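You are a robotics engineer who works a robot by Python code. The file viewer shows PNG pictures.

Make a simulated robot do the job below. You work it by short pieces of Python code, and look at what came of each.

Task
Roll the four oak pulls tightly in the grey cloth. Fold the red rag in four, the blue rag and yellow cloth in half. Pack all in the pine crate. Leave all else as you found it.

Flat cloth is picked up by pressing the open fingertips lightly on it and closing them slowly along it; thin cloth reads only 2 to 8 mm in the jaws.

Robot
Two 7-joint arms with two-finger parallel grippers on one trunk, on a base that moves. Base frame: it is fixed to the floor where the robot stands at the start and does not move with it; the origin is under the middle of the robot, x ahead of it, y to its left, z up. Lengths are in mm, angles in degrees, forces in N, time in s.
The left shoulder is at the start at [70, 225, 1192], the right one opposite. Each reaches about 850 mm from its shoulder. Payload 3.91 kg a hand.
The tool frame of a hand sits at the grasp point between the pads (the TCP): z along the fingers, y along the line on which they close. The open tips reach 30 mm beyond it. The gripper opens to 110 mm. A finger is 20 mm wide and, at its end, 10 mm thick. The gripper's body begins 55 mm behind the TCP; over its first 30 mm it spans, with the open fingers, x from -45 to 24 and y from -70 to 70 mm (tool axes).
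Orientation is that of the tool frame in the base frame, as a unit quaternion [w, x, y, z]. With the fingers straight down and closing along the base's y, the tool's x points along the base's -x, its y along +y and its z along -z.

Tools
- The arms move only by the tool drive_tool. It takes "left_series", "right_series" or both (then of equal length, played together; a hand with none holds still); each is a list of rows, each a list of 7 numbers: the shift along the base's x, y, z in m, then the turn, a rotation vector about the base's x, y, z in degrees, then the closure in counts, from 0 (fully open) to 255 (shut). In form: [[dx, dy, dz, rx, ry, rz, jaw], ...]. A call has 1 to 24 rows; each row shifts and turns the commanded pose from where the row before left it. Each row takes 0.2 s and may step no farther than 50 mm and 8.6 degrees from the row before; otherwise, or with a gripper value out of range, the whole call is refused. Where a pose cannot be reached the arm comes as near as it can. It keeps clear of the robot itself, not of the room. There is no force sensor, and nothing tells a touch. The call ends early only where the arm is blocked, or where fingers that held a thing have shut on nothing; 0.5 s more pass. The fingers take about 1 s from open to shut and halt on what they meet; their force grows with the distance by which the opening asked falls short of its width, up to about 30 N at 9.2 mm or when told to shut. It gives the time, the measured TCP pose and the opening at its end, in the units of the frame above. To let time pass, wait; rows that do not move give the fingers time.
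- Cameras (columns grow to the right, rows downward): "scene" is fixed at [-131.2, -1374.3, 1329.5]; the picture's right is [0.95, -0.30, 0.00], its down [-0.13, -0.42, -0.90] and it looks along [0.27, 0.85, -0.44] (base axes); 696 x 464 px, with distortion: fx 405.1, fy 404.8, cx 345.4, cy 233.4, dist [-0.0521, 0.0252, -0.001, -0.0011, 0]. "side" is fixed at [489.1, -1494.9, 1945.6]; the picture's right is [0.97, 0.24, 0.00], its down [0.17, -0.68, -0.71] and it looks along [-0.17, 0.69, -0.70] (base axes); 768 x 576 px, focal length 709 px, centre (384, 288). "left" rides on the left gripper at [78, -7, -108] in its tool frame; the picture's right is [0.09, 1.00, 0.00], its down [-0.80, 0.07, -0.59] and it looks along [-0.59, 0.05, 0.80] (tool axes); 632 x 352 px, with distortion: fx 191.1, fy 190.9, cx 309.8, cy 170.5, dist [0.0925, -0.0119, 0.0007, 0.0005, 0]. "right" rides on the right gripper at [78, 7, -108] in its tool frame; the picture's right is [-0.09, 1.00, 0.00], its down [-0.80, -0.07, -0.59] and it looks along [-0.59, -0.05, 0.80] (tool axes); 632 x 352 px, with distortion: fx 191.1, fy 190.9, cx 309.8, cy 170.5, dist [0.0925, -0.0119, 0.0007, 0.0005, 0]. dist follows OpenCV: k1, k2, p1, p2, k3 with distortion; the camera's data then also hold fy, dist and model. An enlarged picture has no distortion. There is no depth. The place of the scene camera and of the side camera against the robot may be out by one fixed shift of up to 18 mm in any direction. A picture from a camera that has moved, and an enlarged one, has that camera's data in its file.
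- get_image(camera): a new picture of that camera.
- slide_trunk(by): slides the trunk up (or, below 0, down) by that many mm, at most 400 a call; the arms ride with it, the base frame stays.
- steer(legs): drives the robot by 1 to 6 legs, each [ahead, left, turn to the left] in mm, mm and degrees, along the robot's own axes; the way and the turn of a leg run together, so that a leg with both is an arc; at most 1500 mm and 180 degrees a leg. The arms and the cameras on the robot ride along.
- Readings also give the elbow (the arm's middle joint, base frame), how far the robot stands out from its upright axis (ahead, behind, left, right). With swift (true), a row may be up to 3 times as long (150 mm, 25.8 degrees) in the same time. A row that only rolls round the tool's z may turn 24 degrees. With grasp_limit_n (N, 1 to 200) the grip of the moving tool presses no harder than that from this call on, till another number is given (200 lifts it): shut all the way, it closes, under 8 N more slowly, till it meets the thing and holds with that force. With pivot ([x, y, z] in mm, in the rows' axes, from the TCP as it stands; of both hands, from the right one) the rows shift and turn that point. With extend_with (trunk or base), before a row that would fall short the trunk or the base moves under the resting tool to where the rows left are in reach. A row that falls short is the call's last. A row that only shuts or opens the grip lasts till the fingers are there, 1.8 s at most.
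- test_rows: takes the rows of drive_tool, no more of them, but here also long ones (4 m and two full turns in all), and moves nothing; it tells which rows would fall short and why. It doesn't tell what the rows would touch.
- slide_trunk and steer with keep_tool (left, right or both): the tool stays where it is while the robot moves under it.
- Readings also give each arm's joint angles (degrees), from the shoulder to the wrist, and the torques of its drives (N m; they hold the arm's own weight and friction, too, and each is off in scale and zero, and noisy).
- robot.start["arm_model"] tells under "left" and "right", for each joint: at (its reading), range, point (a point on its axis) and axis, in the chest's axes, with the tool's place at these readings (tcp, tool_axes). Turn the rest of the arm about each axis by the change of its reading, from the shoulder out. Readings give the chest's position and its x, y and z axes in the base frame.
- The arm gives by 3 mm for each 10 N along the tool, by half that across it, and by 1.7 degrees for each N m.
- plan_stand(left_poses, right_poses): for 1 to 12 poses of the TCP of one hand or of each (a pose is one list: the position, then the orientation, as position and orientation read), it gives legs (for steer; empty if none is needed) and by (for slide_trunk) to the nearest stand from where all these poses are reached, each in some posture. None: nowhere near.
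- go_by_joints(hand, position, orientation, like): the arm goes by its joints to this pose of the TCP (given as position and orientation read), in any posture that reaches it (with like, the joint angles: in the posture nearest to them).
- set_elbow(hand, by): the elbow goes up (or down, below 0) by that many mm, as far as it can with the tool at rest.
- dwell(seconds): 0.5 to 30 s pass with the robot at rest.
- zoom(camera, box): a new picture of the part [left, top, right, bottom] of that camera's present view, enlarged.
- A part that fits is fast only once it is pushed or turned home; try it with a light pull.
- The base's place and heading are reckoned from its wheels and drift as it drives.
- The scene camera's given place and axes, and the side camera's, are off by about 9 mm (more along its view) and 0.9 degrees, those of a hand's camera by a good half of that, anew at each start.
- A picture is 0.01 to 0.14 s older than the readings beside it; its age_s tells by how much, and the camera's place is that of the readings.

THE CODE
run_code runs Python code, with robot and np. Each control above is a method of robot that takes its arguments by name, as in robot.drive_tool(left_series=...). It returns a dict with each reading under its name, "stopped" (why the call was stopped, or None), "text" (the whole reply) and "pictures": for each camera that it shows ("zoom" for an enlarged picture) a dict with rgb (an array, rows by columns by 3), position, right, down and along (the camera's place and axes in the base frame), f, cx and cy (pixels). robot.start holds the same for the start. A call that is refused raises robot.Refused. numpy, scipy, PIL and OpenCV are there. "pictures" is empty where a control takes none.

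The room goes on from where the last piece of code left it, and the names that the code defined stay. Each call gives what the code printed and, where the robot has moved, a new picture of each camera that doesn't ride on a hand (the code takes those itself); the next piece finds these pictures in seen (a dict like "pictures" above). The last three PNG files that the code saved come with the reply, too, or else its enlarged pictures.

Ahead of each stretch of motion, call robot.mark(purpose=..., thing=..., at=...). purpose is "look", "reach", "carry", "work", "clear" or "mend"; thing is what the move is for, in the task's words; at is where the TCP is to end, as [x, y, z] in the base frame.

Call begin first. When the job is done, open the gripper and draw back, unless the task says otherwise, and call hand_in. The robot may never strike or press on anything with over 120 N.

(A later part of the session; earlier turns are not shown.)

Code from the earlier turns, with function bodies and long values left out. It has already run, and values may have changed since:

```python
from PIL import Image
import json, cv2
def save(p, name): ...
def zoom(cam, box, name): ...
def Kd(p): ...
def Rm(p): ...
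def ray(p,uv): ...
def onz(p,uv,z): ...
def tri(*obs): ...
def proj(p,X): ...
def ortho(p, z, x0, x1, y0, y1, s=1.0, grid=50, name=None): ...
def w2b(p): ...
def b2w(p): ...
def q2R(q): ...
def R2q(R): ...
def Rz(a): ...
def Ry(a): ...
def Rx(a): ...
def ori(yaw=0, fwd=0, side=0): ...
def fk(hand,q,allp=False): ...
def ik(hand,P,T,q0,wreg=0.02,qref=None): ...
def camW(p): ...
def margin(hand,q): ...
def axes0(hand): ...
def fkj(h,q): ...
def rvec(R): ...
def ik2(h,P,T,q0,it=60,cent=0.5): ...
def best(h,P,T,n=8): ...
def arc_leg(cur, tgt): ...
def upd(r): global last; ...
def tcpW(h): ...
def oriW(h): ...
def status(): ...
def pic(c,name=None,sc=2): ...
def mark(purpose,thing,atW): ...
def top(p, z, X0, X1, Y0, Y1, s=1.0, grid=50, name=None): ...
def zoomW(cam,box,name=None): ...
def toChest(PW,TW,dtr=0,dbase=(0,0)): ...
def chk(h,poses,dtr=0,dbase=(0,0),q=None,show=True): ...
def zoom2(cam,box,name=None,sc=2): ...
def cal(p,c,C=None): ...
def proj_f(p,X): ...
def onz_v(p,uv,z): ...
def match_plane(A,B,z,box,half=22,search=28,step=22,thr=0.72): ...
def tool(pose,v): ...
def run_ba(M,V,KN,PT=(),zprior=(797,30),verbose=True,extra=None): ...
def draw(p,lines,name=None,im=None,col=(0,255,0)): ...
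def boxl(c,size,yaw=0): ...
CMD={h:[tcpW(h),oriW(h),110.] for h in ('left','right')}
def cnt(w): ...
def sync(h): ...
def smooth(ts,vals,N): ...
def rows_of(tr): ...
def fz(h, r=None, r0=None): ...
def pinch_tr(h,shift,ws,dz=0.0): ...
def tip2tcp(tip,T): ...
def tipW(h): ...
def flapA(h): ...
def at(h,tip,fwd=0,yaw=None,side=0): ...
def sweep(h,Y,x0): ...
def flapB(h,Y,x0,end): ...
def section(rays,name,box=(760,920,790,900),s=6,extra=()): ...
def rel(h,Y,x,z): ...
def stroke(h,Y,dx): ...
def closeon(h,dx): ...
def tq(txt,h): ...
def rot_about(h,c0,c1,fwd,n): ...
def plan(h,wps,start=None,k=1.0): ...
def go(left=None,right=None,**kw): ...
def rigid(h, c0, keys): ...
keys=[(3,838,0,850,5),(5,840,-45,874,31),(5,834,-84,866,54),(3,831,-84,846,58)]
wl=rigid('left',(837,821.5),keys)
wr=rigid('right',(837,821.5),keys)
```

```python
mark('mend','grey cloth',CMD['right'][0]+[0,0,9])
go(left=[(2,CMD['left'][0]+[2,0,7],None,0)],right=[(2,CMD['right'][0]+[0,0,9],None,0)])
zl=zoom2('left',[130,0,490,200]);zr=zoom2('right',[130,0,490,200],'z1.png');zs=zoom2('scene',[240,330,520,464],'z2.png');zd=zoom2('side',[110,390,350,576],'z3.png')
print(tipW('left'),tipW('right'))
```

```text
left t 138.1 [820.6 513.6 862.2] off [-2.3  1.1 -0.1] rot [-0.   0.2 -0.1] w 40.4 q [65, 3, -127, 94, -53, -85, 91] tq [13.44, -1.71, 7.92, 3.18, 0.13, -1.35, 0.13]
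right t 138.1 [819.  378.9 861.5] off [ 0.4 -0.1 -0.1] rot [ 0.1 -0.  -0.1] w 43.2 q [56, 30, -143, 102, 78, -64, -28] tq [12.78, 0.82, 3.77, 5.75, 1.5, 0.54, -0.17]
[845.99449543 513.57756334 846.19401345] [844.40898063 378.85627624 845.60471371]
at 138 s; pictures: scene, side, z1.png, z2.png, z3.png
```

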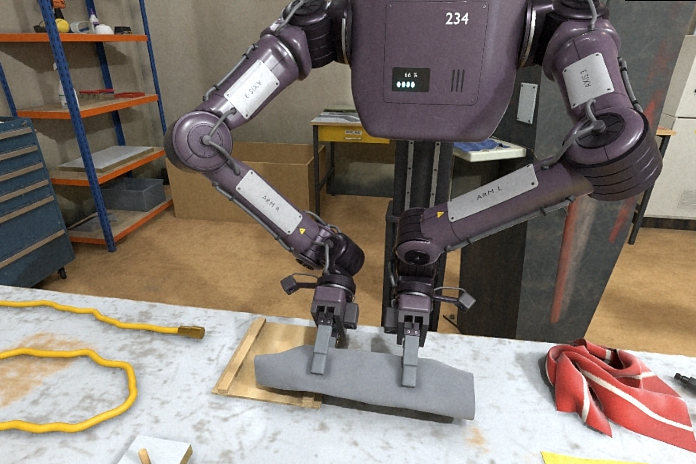

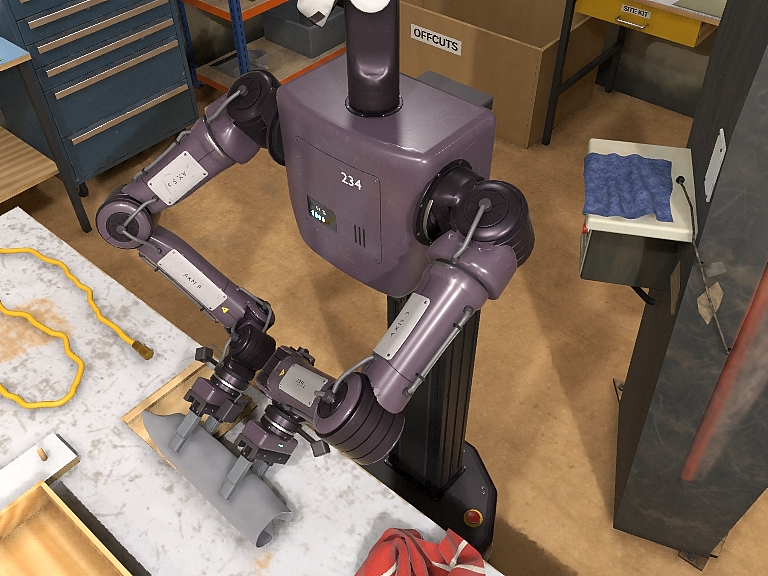

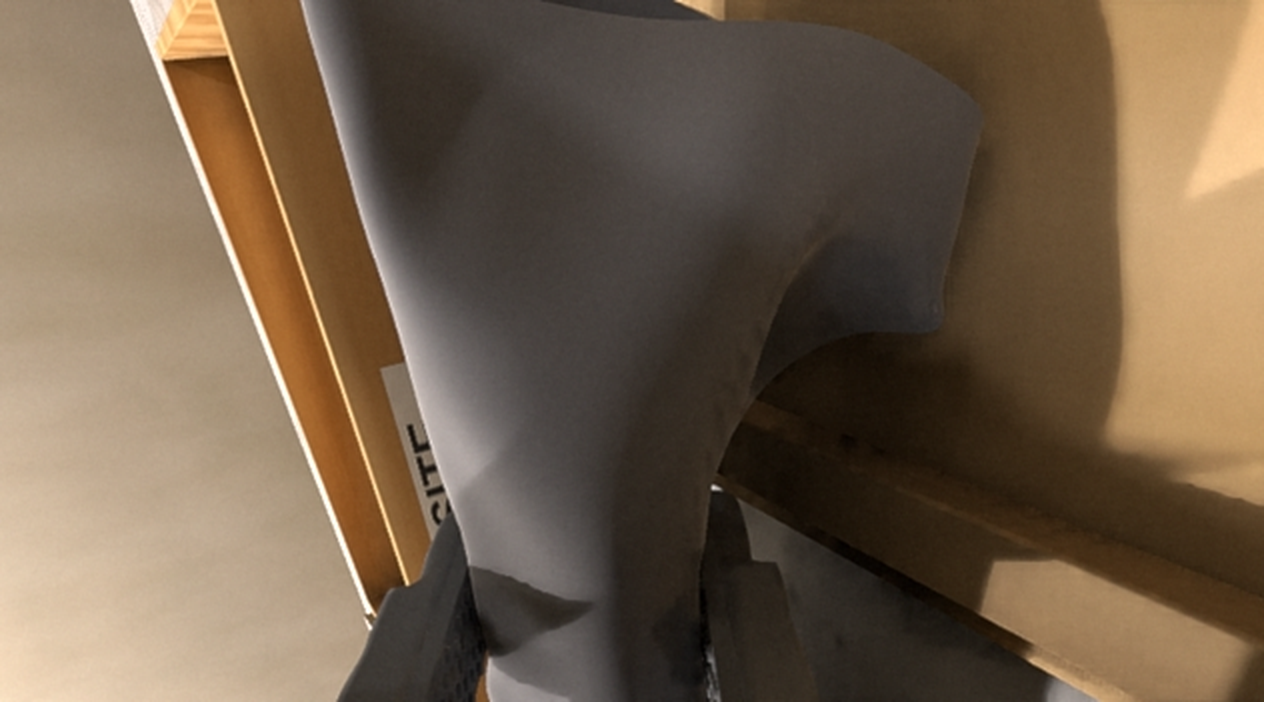

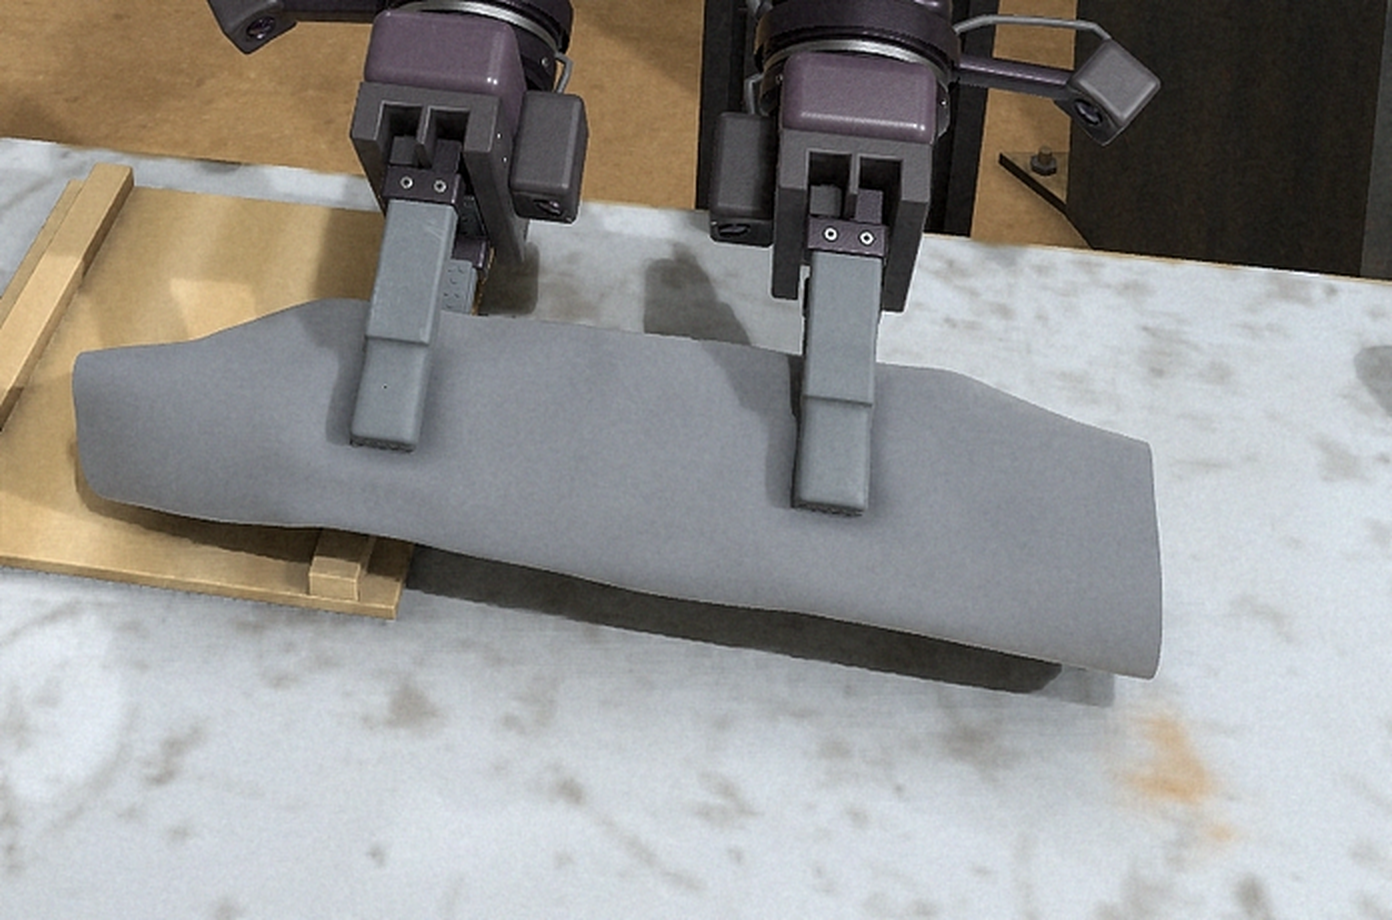

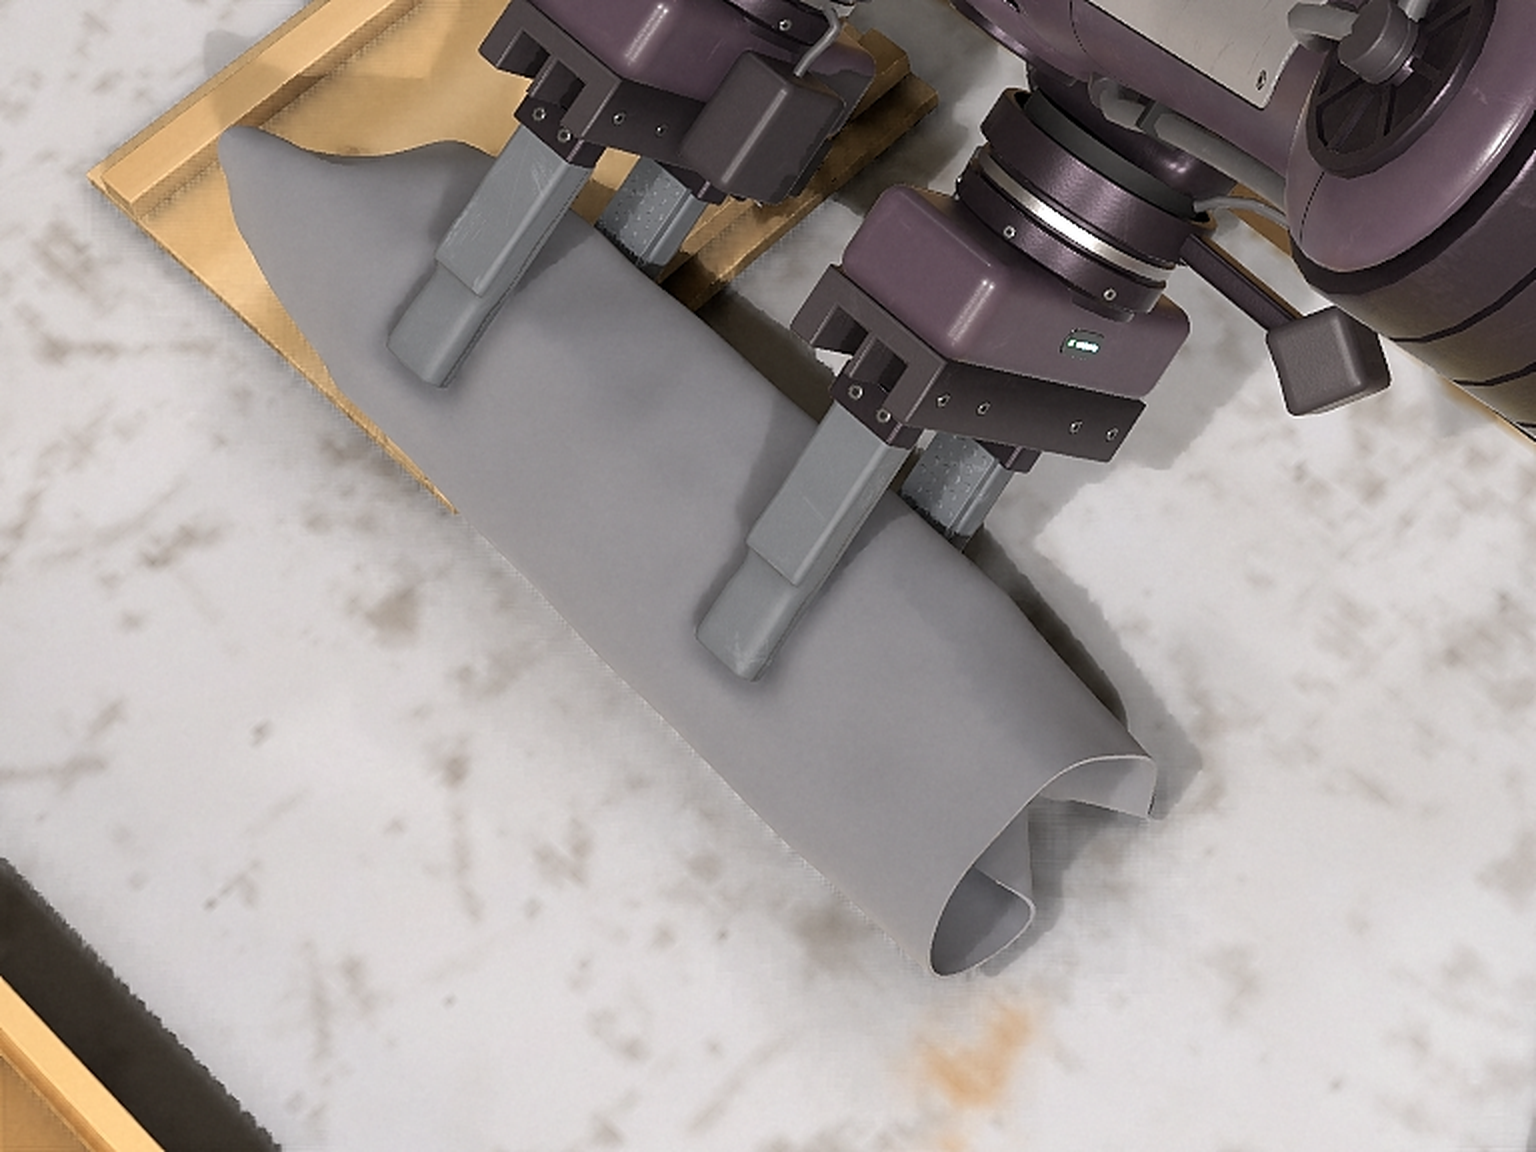

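```python
cl,cr,cs,cd=cal(zl,'left'),cal(zr,'right'),cal(zs,'scene'),cal(zd,'side')
section([(cr,(700,660),(0,0,255)),(cr,(487,660),(0,0,255)),(cs,(620,586),(0,150,0)),(cs,(620,331),(0,150,0)),(cd,(540,590),(200,0,200)),(cd,(730,350),(200,0,200))],'o1.png')
im=np.array(Image.open('o1.png'));f=lambda X,z:(int((X-760)*6),int((900-z)*6))
c=np.array([831.5,854.7]);a=np.radians(58);u=np.array([np.sin(a),-np.cos(a)]);v=np.array([np.cos(a),np.sin(a)])
cv2.polylines(im,[np.array([f(*(c+20*i*u+20*j*v)) for i,j in((1,1),(1,-1),(-1,-1),(-1,1))])],True,(150,80,0),1)
for s in (1,-1): cv2.polylines(im,[np.array([f(*(c+i*u+s*j*v)) for i,j in((16.5,22),(16.5,32),(-60,32),(-60,22))])],True,(0,0,0),1)
Image.fromarray(im).save('o1.png');save(zl,'z1.png')
```

```text
(700, 660) Y at z820 425
(487, 660) Y at z820 592
(620, 586) Y at z820 452
(620, 331) Y at z820 438
(540, 590) Y at z820 432
(730, 350) Y at z820 412
at 138 s; pictures: o1.png, z1.png
```

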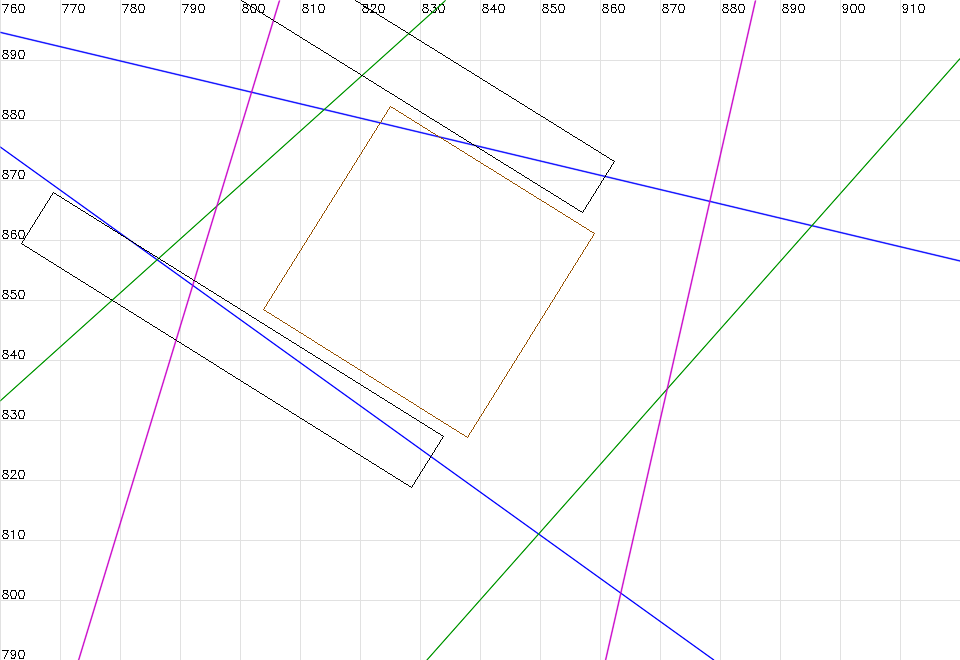

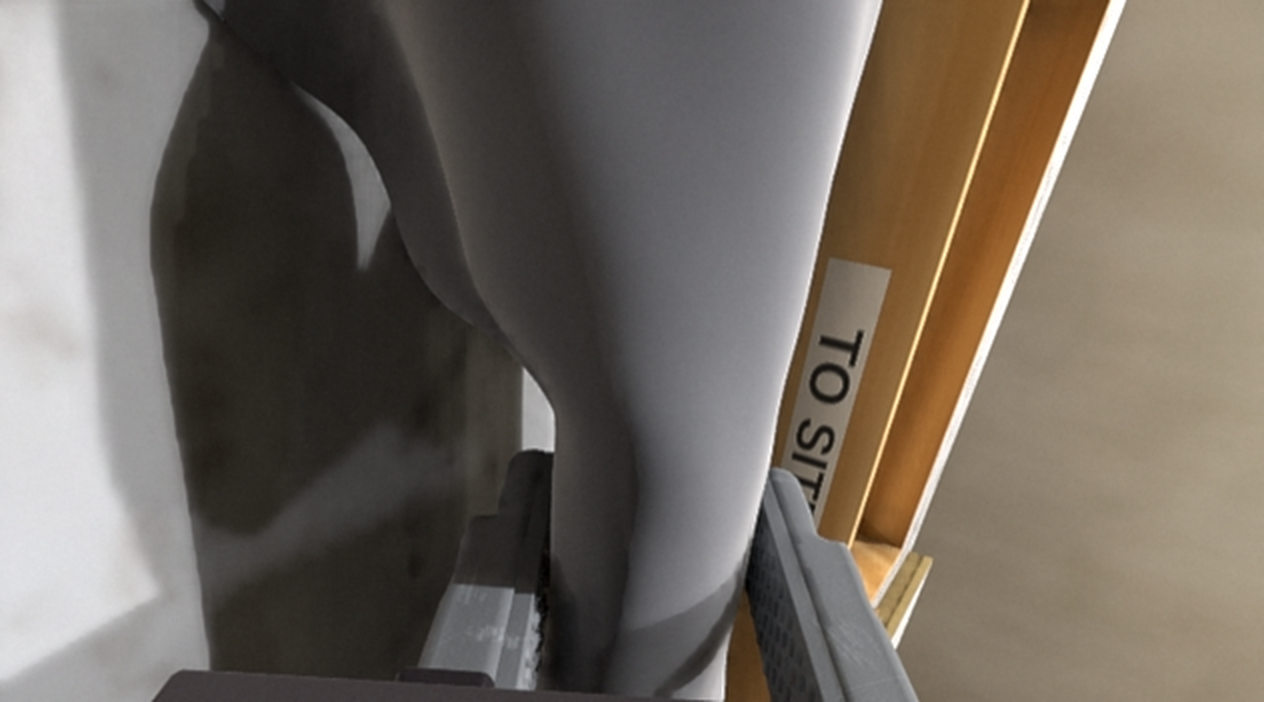

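```python
mark('work','grey cloth',CMD['left'][0])
go(left=[(1,None,None,0)],grasp_limit_n=14)
mark('clear','grey cloth',CMD['right'][0])
go(right=[(1,None,None,66)])
zs=zoom2('scene',[240,330,520,464],'z2.png')
print(last['left_gripper_width'])
cw=np.array([831.5,0,854.7])
def regrip(d,Y,fwd=-32,off=3):
    T=ori(90,fwd);z=T[:,2];f=np.array([np.cos(np.radians(fwd)),0,np.sin(np.radians(fwd))])
    return tip2tcp(cw+[0,Y,0]+z*d+f*off,T),T
wr=[(3,*at('right',[797,379,877],58),72),(6,*at('right',[815,385,925],18),84),(6,*regrip(-45,415,-26),84),(2,*regrip(-25,440),84),(3,*regrip(16,440),84)]
go(right=wr,test=True)
```

```text
left t 139.5 [821.1 514.  862. ] off [-1.8  1.5 -0.3] rot [ 0.2  0.1 -0.2] w 39.6 q [65, 3, -127, 94, -53, -85, 91] tq [13.68, -1.27, 7.66, 2.6, 0.05, -1.28, 0.01]
right t 140.6 [819.9 379.3 863.1] off [1.3 0.3 1.5] rot [ 0.1 -0.2 -0.1] w 65.2 q [56, 30, -142, 102, 78, -64, -28] tq [11.48, 0.82, 2.57, 5.66, 0.86, 0.09, -0.07]
39.2
right rows 21 max step 22.8 mm 8.4 deg
  own ik right min margin 0 max err 79.1 [  18.  -11.  -12.   68.    5. -115.  -79.]
right hand would fall short: row 13, 14, 15, 16, 17 (row 13: joint 6 at its end (1 is at the shoulder); short by 5.0 mm and 3.0 degrees; another posture of the arm reaches the last pose; with extend_with the robot looks for a place from which the rows are in reach)
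at 141 s; pictures: scene, side, z2.png
```

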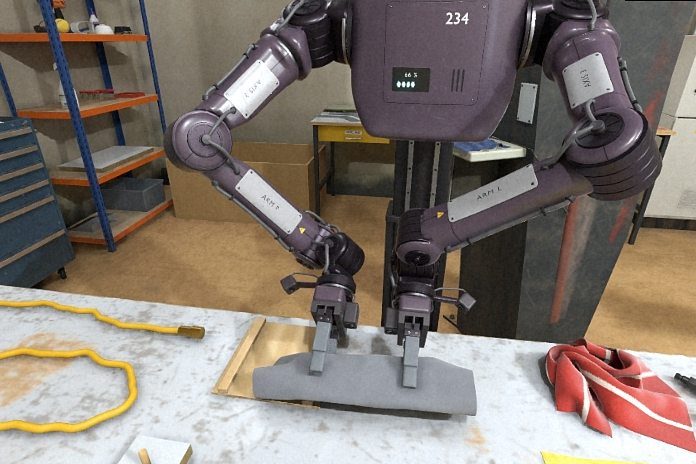

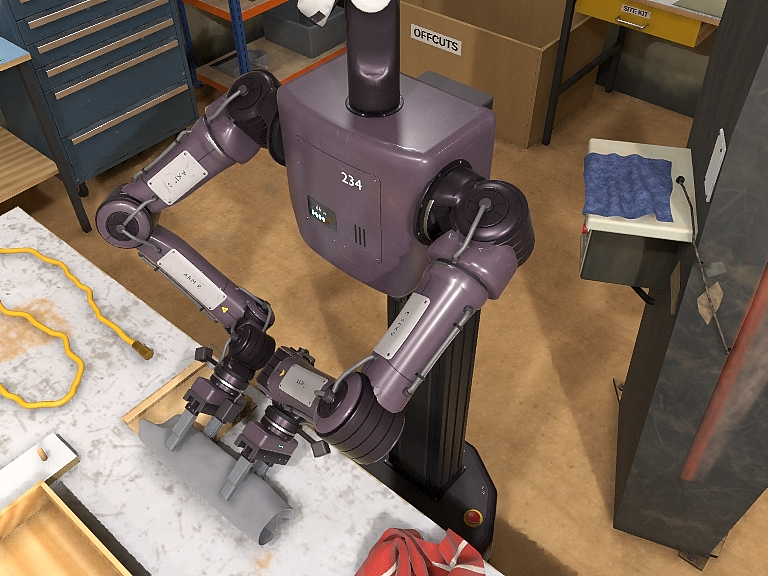

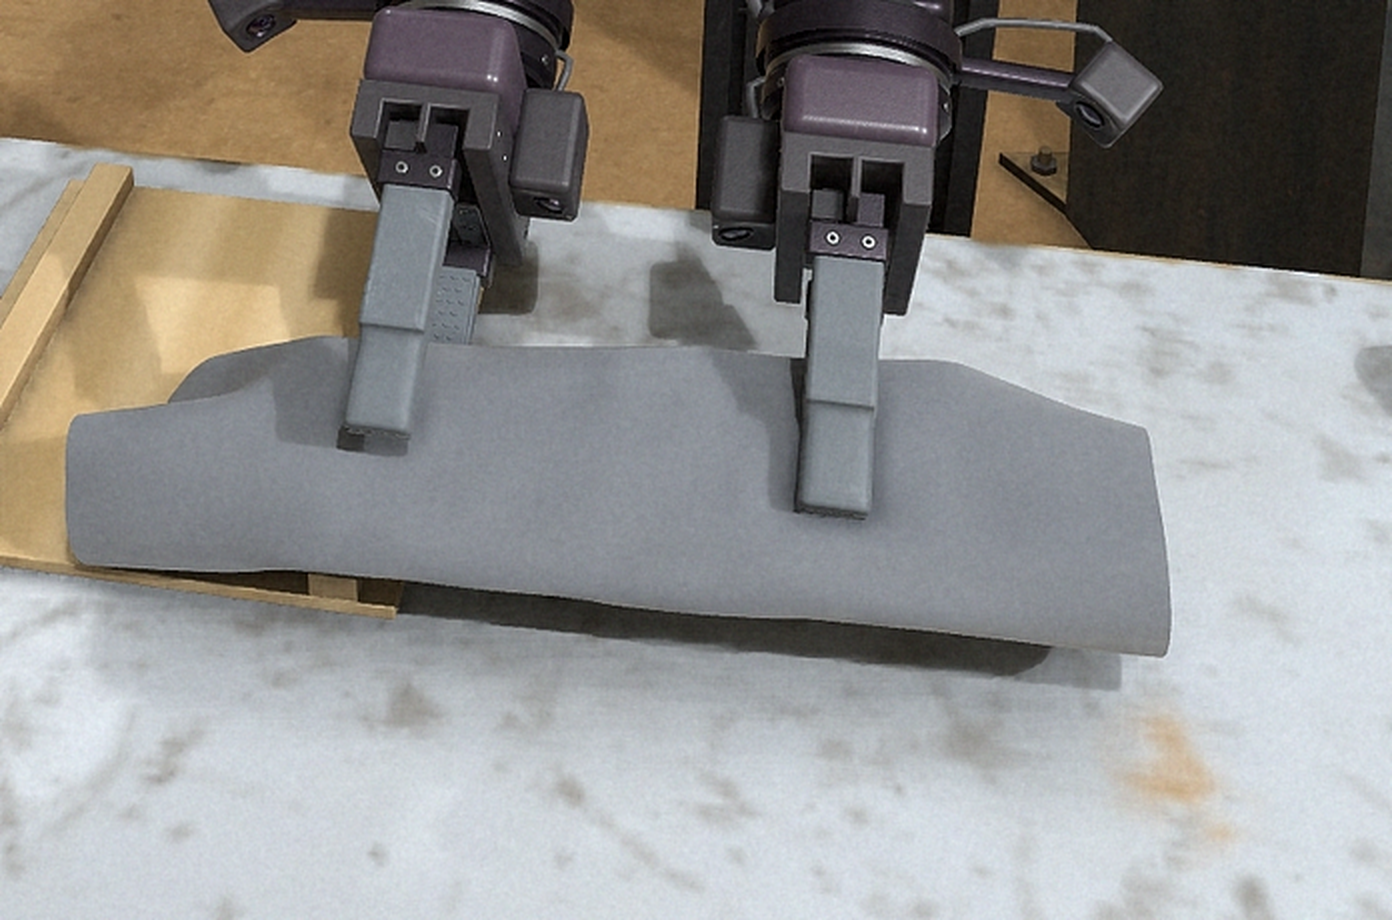

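```python
def tst(**a):
    k=1.0
    trs={h:plan(h,w) for h,w in a.items()};N=max(len(t) for t in trs.values())
    R={h+'_series':rows_of(t+[t[-1]]*(N-len(t))) for h,t in trs.items()}
    return robot.test_rows(**{k:v[:24] for k,v in R.items()})['text']
cw=np.array([836,0,848.])
for nm,mid in (('a',[(3,*at('right',[800,400,925],40),84),(4,*at('right',[830,430,930],10),84)]),
               ('b',[(3,*at('right',[830,400,925],45),84),(4,*at('right',[880,430,930],15),84)]),
               ('c',[(3,*at('right',[800,340,925],40),84),(4,*at('right',[830,330,930],5),84)]),
               ('d',[(3,*at('right',[830,379,960],55),84),(4,*at('right',[880,379,980],20),84)]),
               ('e',[(3,*at('right',[815,379,905],45),84),(4,*at('right',[835,379,895],10),84)])):
    w=[(2,*at('right',[797,379,877],58),72)]+mid+[(5,*regrip(-45,425,-26),84),(2,*regrip(-25,440),84),(2,*regrip(16,440),84)]
    print(nm,tst(right=w)[:170])
# self-motion at the present pose
q=np.array(last['right_joint angles']);p,t=toChest(*at('right',[797,379,877],58))
for r in best('right',p,t,40)[:12]: print(round(r[0]),np.round(r[1]),np.round(r[2]))
```

```text
a right hand would fall short: row 12, 13, 14, 15 (row 12: joint 6 at its end (1 is at the shoulder); short by 15.0 mm and 7.0 degrees; another posture of the arm reaches t
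b right hand would fall short: row 12, 13, 14, 15, 16, 17, 18 (row 12: joint 6 at its end (1 is at the shoulder); short by 3.0 mm and 3.0 degrees; another posture of the ar
c every row is in reach
d right hand would fall short: row 12, 13, 14, 15, 16, 17, 18 (row 12: joint 6 at its end (1 is at the shoulder); short by 26.0 mm and 10.0 degrees; another posture of the 
e right hand would fall short: row 12, 13, 14, 15, 16, 17, 18 (row 12: the arm would meet the robot's body; short by 16.0 mm and 8.0 degrees; another posture of the arm rea
28 [-18.  37. -58. 116.  56. -27. -74.] [   1. -390. -240.]
28 [-20.  36. -55. 116.  54. -26. -75.] [  -9. -384. -241.]
28 [-17.  37. -58. 116.  56. -27. -74.] [   2. -391. -240.]
27 [-25.  32. -49. 117.  50. -24. -78.] [ -31. -370. -242.]
27 [-17.  37. -59. 116.  57. -27. -74.] [   5. -392. -239.]
27 [-31.  26. -41. 117.  43. -21. -82.] [ -63. -344. -242.]
26 [-38.  18. -32. 118.  35. -18. -88.] [ -96. -304. -238.]
25 [-41.  13. -28. 118.  30. -16. -91.] [-111. -279. -235.]
24 [-42.  10. -26. 118.  28. -16. -93.] [-117. -268. -233.]
24 [-42.  10. -25. 119.  27. -16. -93.] [-119. -265. -232.]
24 [-12.  40. -65. 116.  60. -30. -71.] [  26. -401. -237.]
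24 [-42.   9. -25. 119.  27. -15. -94.] [-120. -262. -232.]
at 141 s; pictures: scene, side
```

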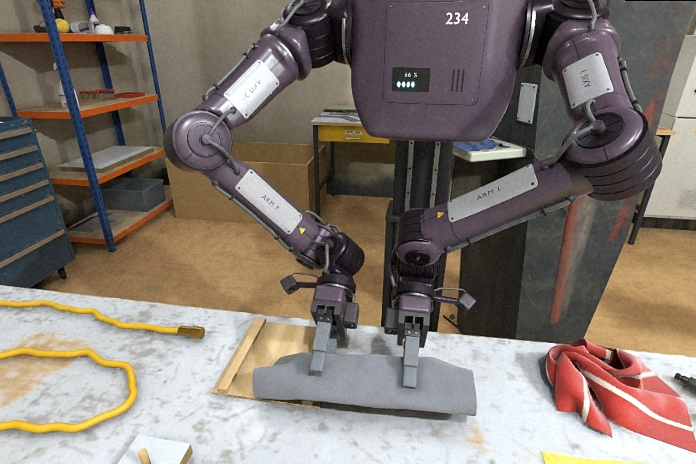

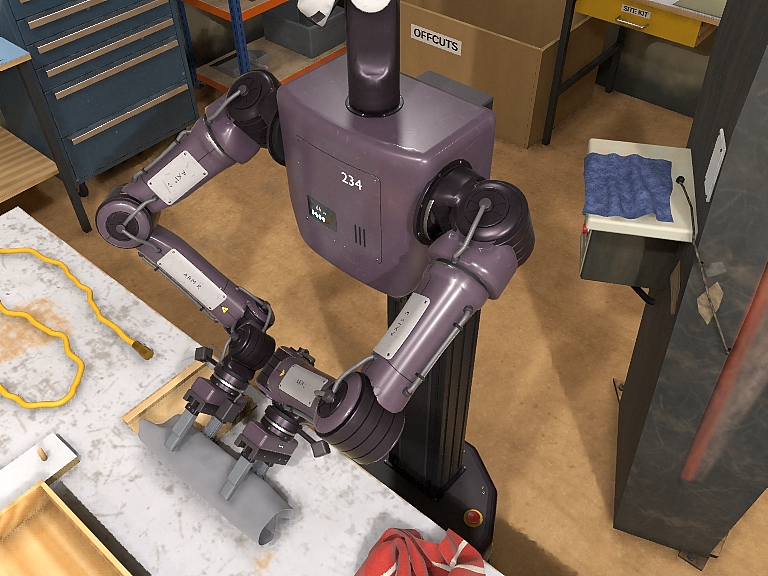

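```python
w=[(3,*at('right',[797,379,877],58),72),(4,*at('right',[800,340,925],40),84),(5,*at('right',[830,330,930],5),84),(6,*regrip(-50,415,-26),84),(2,*regrip(-36,438),84)]
t=tst(right=w);print(t)
if 'every row' in t:
    mark('reach','grey cloth',w[-1][1]);go(right=w)
    zr=zoom2('right',[130,0,490,200],'z1.png');zs=zoom2('scene',[240,330,520,464],'z2.png');zd=zoom2('side',[110,390,350,576],'z3.png');print(last['left_gripper_width'])
```

```text
every row is in reach
right t 147.0 [873.6 439.7 902.8] off [0.1 1.7 0.4] rot [-0.  -0.2  0.1] w 84.0 q [80, -3, -125, 42, -83, 40, 40] tq [26.71, -0.19, 3.82, -2.84, -0.84, 0.36, 0.05]
39.2
at 150 s; pictures: scene, side, z1.png, z2.png, z3.png
```

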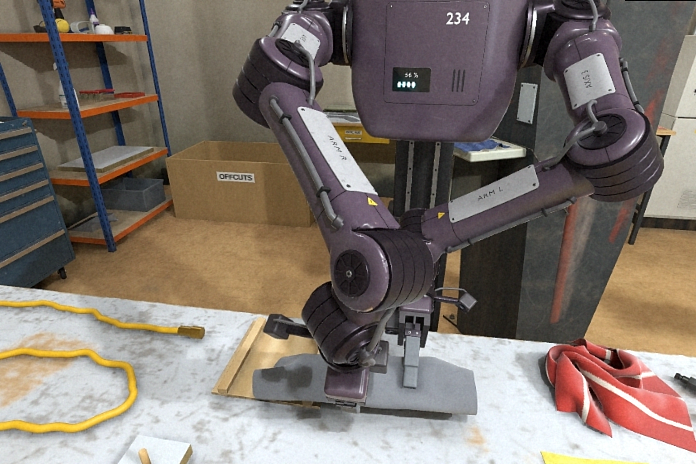

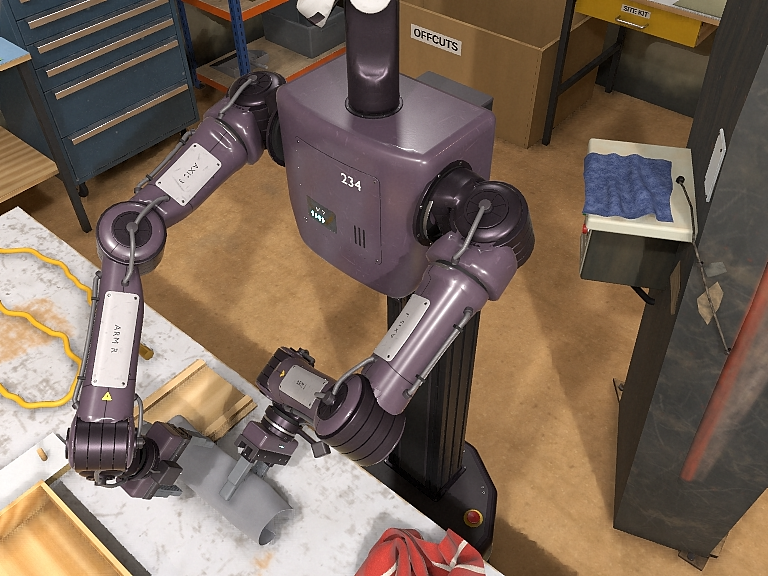

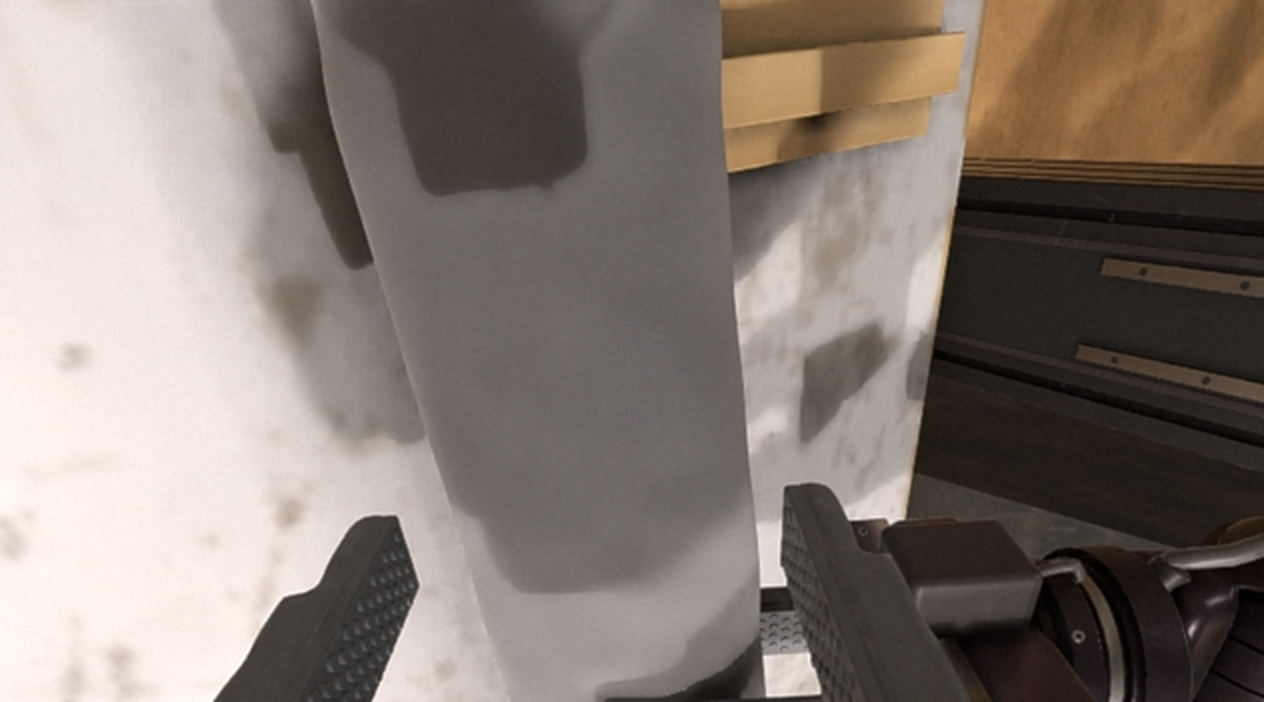

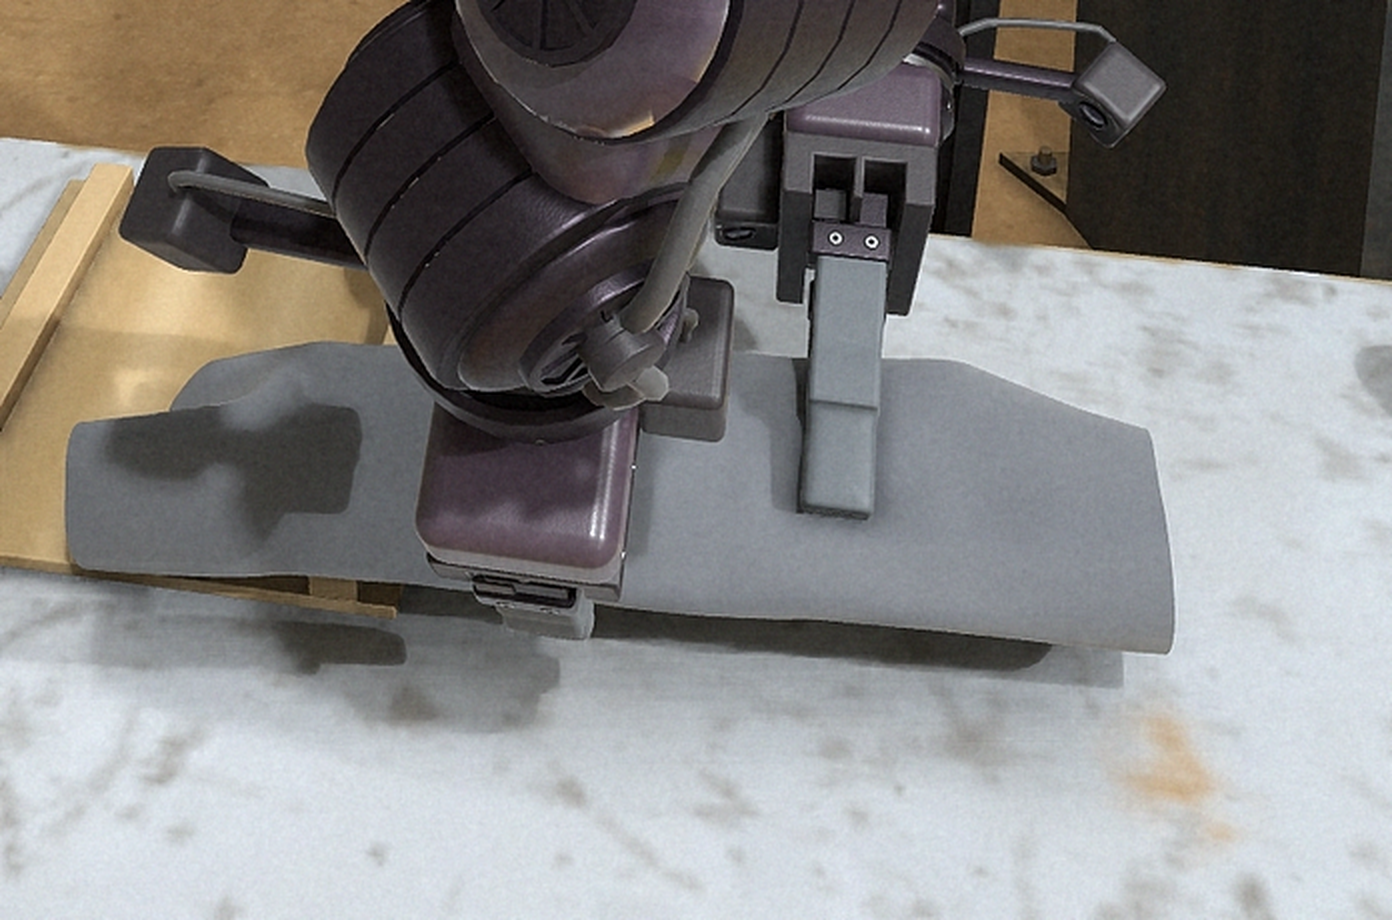

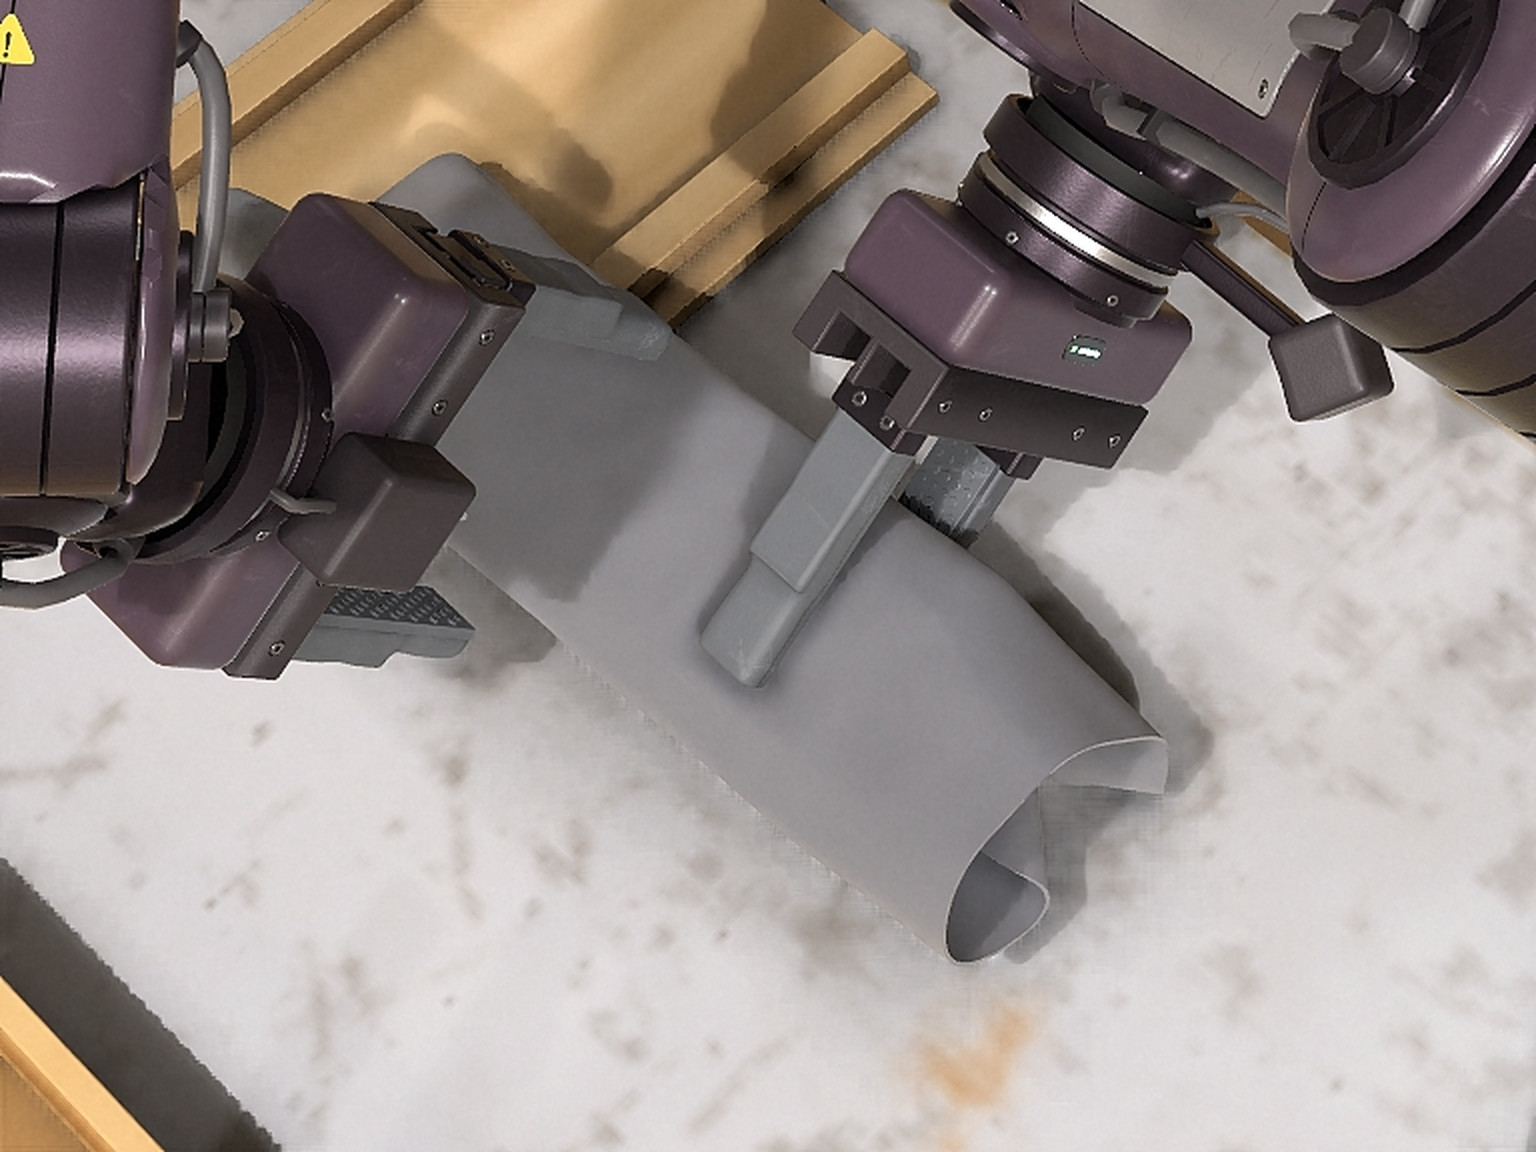

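```python
cr,cs,cd=cal(zr,'right'),cal(zs,'scene'),cal(zd,'side')
section([(cr,(750,480),(0,0,255)),(cr,(440,480),(0,0,255)),(cr,(730,200),(150,150,255)),(cr,(352,200),(150,150,255)),(cs,(640,608),(0,150,0)),(cs,(760,354),(0,150,0)),(cd,(560,645),(200,0,200)),(cd,(740,390),(200,0,200))],'o1.png')
im=np.array(Image.open('o1.png'))
c=np.array([836,848.]);a=np.radians(58);u=np.array([np.sin(a),-np.cos(a)]);v=np.array([np.cos(a),np.sin(a)])
cv2.polylines(im,[np.array([f(*(c+20*i*u+20*j*v)) for i,j in((1,1),(1,-1),(-1,-1),(-1,1))])],True,(150,80,0),1)
for s in (1,-1): cv2.polylines(im,[np.array([f(*(c+3*u-i*v+s*j*u)) for i,j in((16,42),(16,52),(-60,52),(-60,42))])],True,(0,0,0),1)
Image.fromarray(im).save('o1.png')
```

```text
(750, 480) Y at z820 479
(440, 480) Y at z820 442
(730, 200) Y at z820 386
(352, 200) Y at z820 373
(640, 608) Y at z820 459
(760, 354) Y at z820 488
(560, 645) Y at z820 450
(740, 390) Y at z820 425
at 150 s; pictures: o1.png
```

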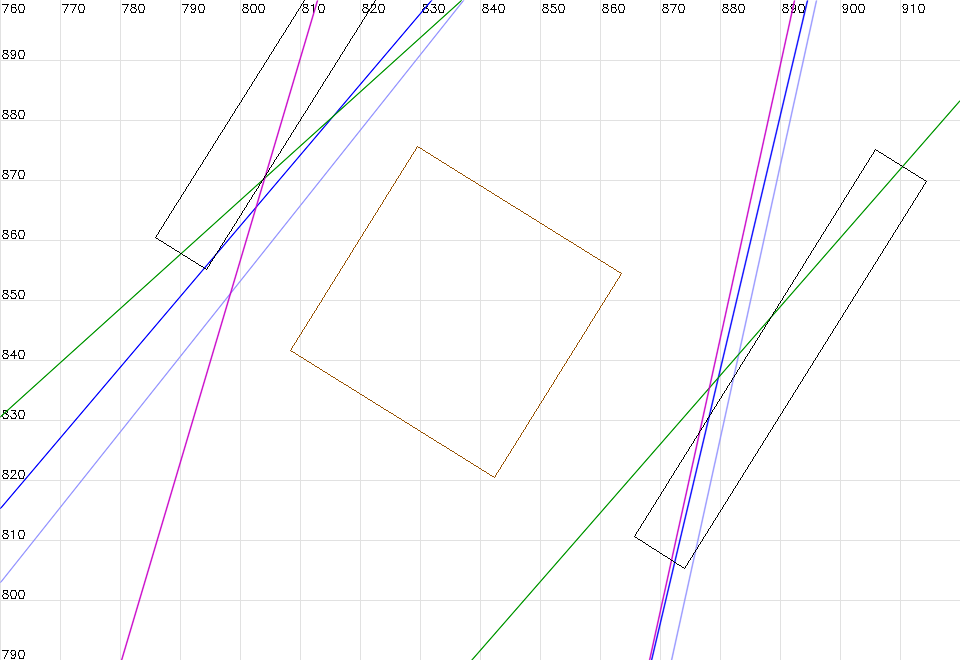

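```python
w=[(5,*regrip(15,440,off=1.5),88),(1,None,None,0)]
w[0]=(1,*regrip(-33,439,off=1.5),88);w.insert(1,(4,*regrip(15,440,off=1.5),88))
print(tst(right=w))
mark('work','grey cloth',w[1][1]);go(right=w,grasp_limit_n=9)
print(last['left_gripper_width'],np.round(tcpW('left')-CMD['left'][0],1))
zr=zoom2('right',[130,0,490,200],'z1.png');zs=zoom2('scene',[240,330,520,464],'z2.png');zd=zoom2('side',[110,390,350,576],'z3.png')
```

```text
every row is in reach
right t 158.2 [844.5 440.8 860.5] off [-0.7  0.8  0.6] rot [-0.3  0.1  0.3] w 68.8 q [78, -1, -128, 49, -74, 39, 49] tq [24.7, -1.06, 4.62, -3.12, -0.37, 0.84, 0.11]
37.6 [-1.1  3.1 -1. ]
at 158 s; pictures: scene, side, z1.png, z2.png, z3.png
```

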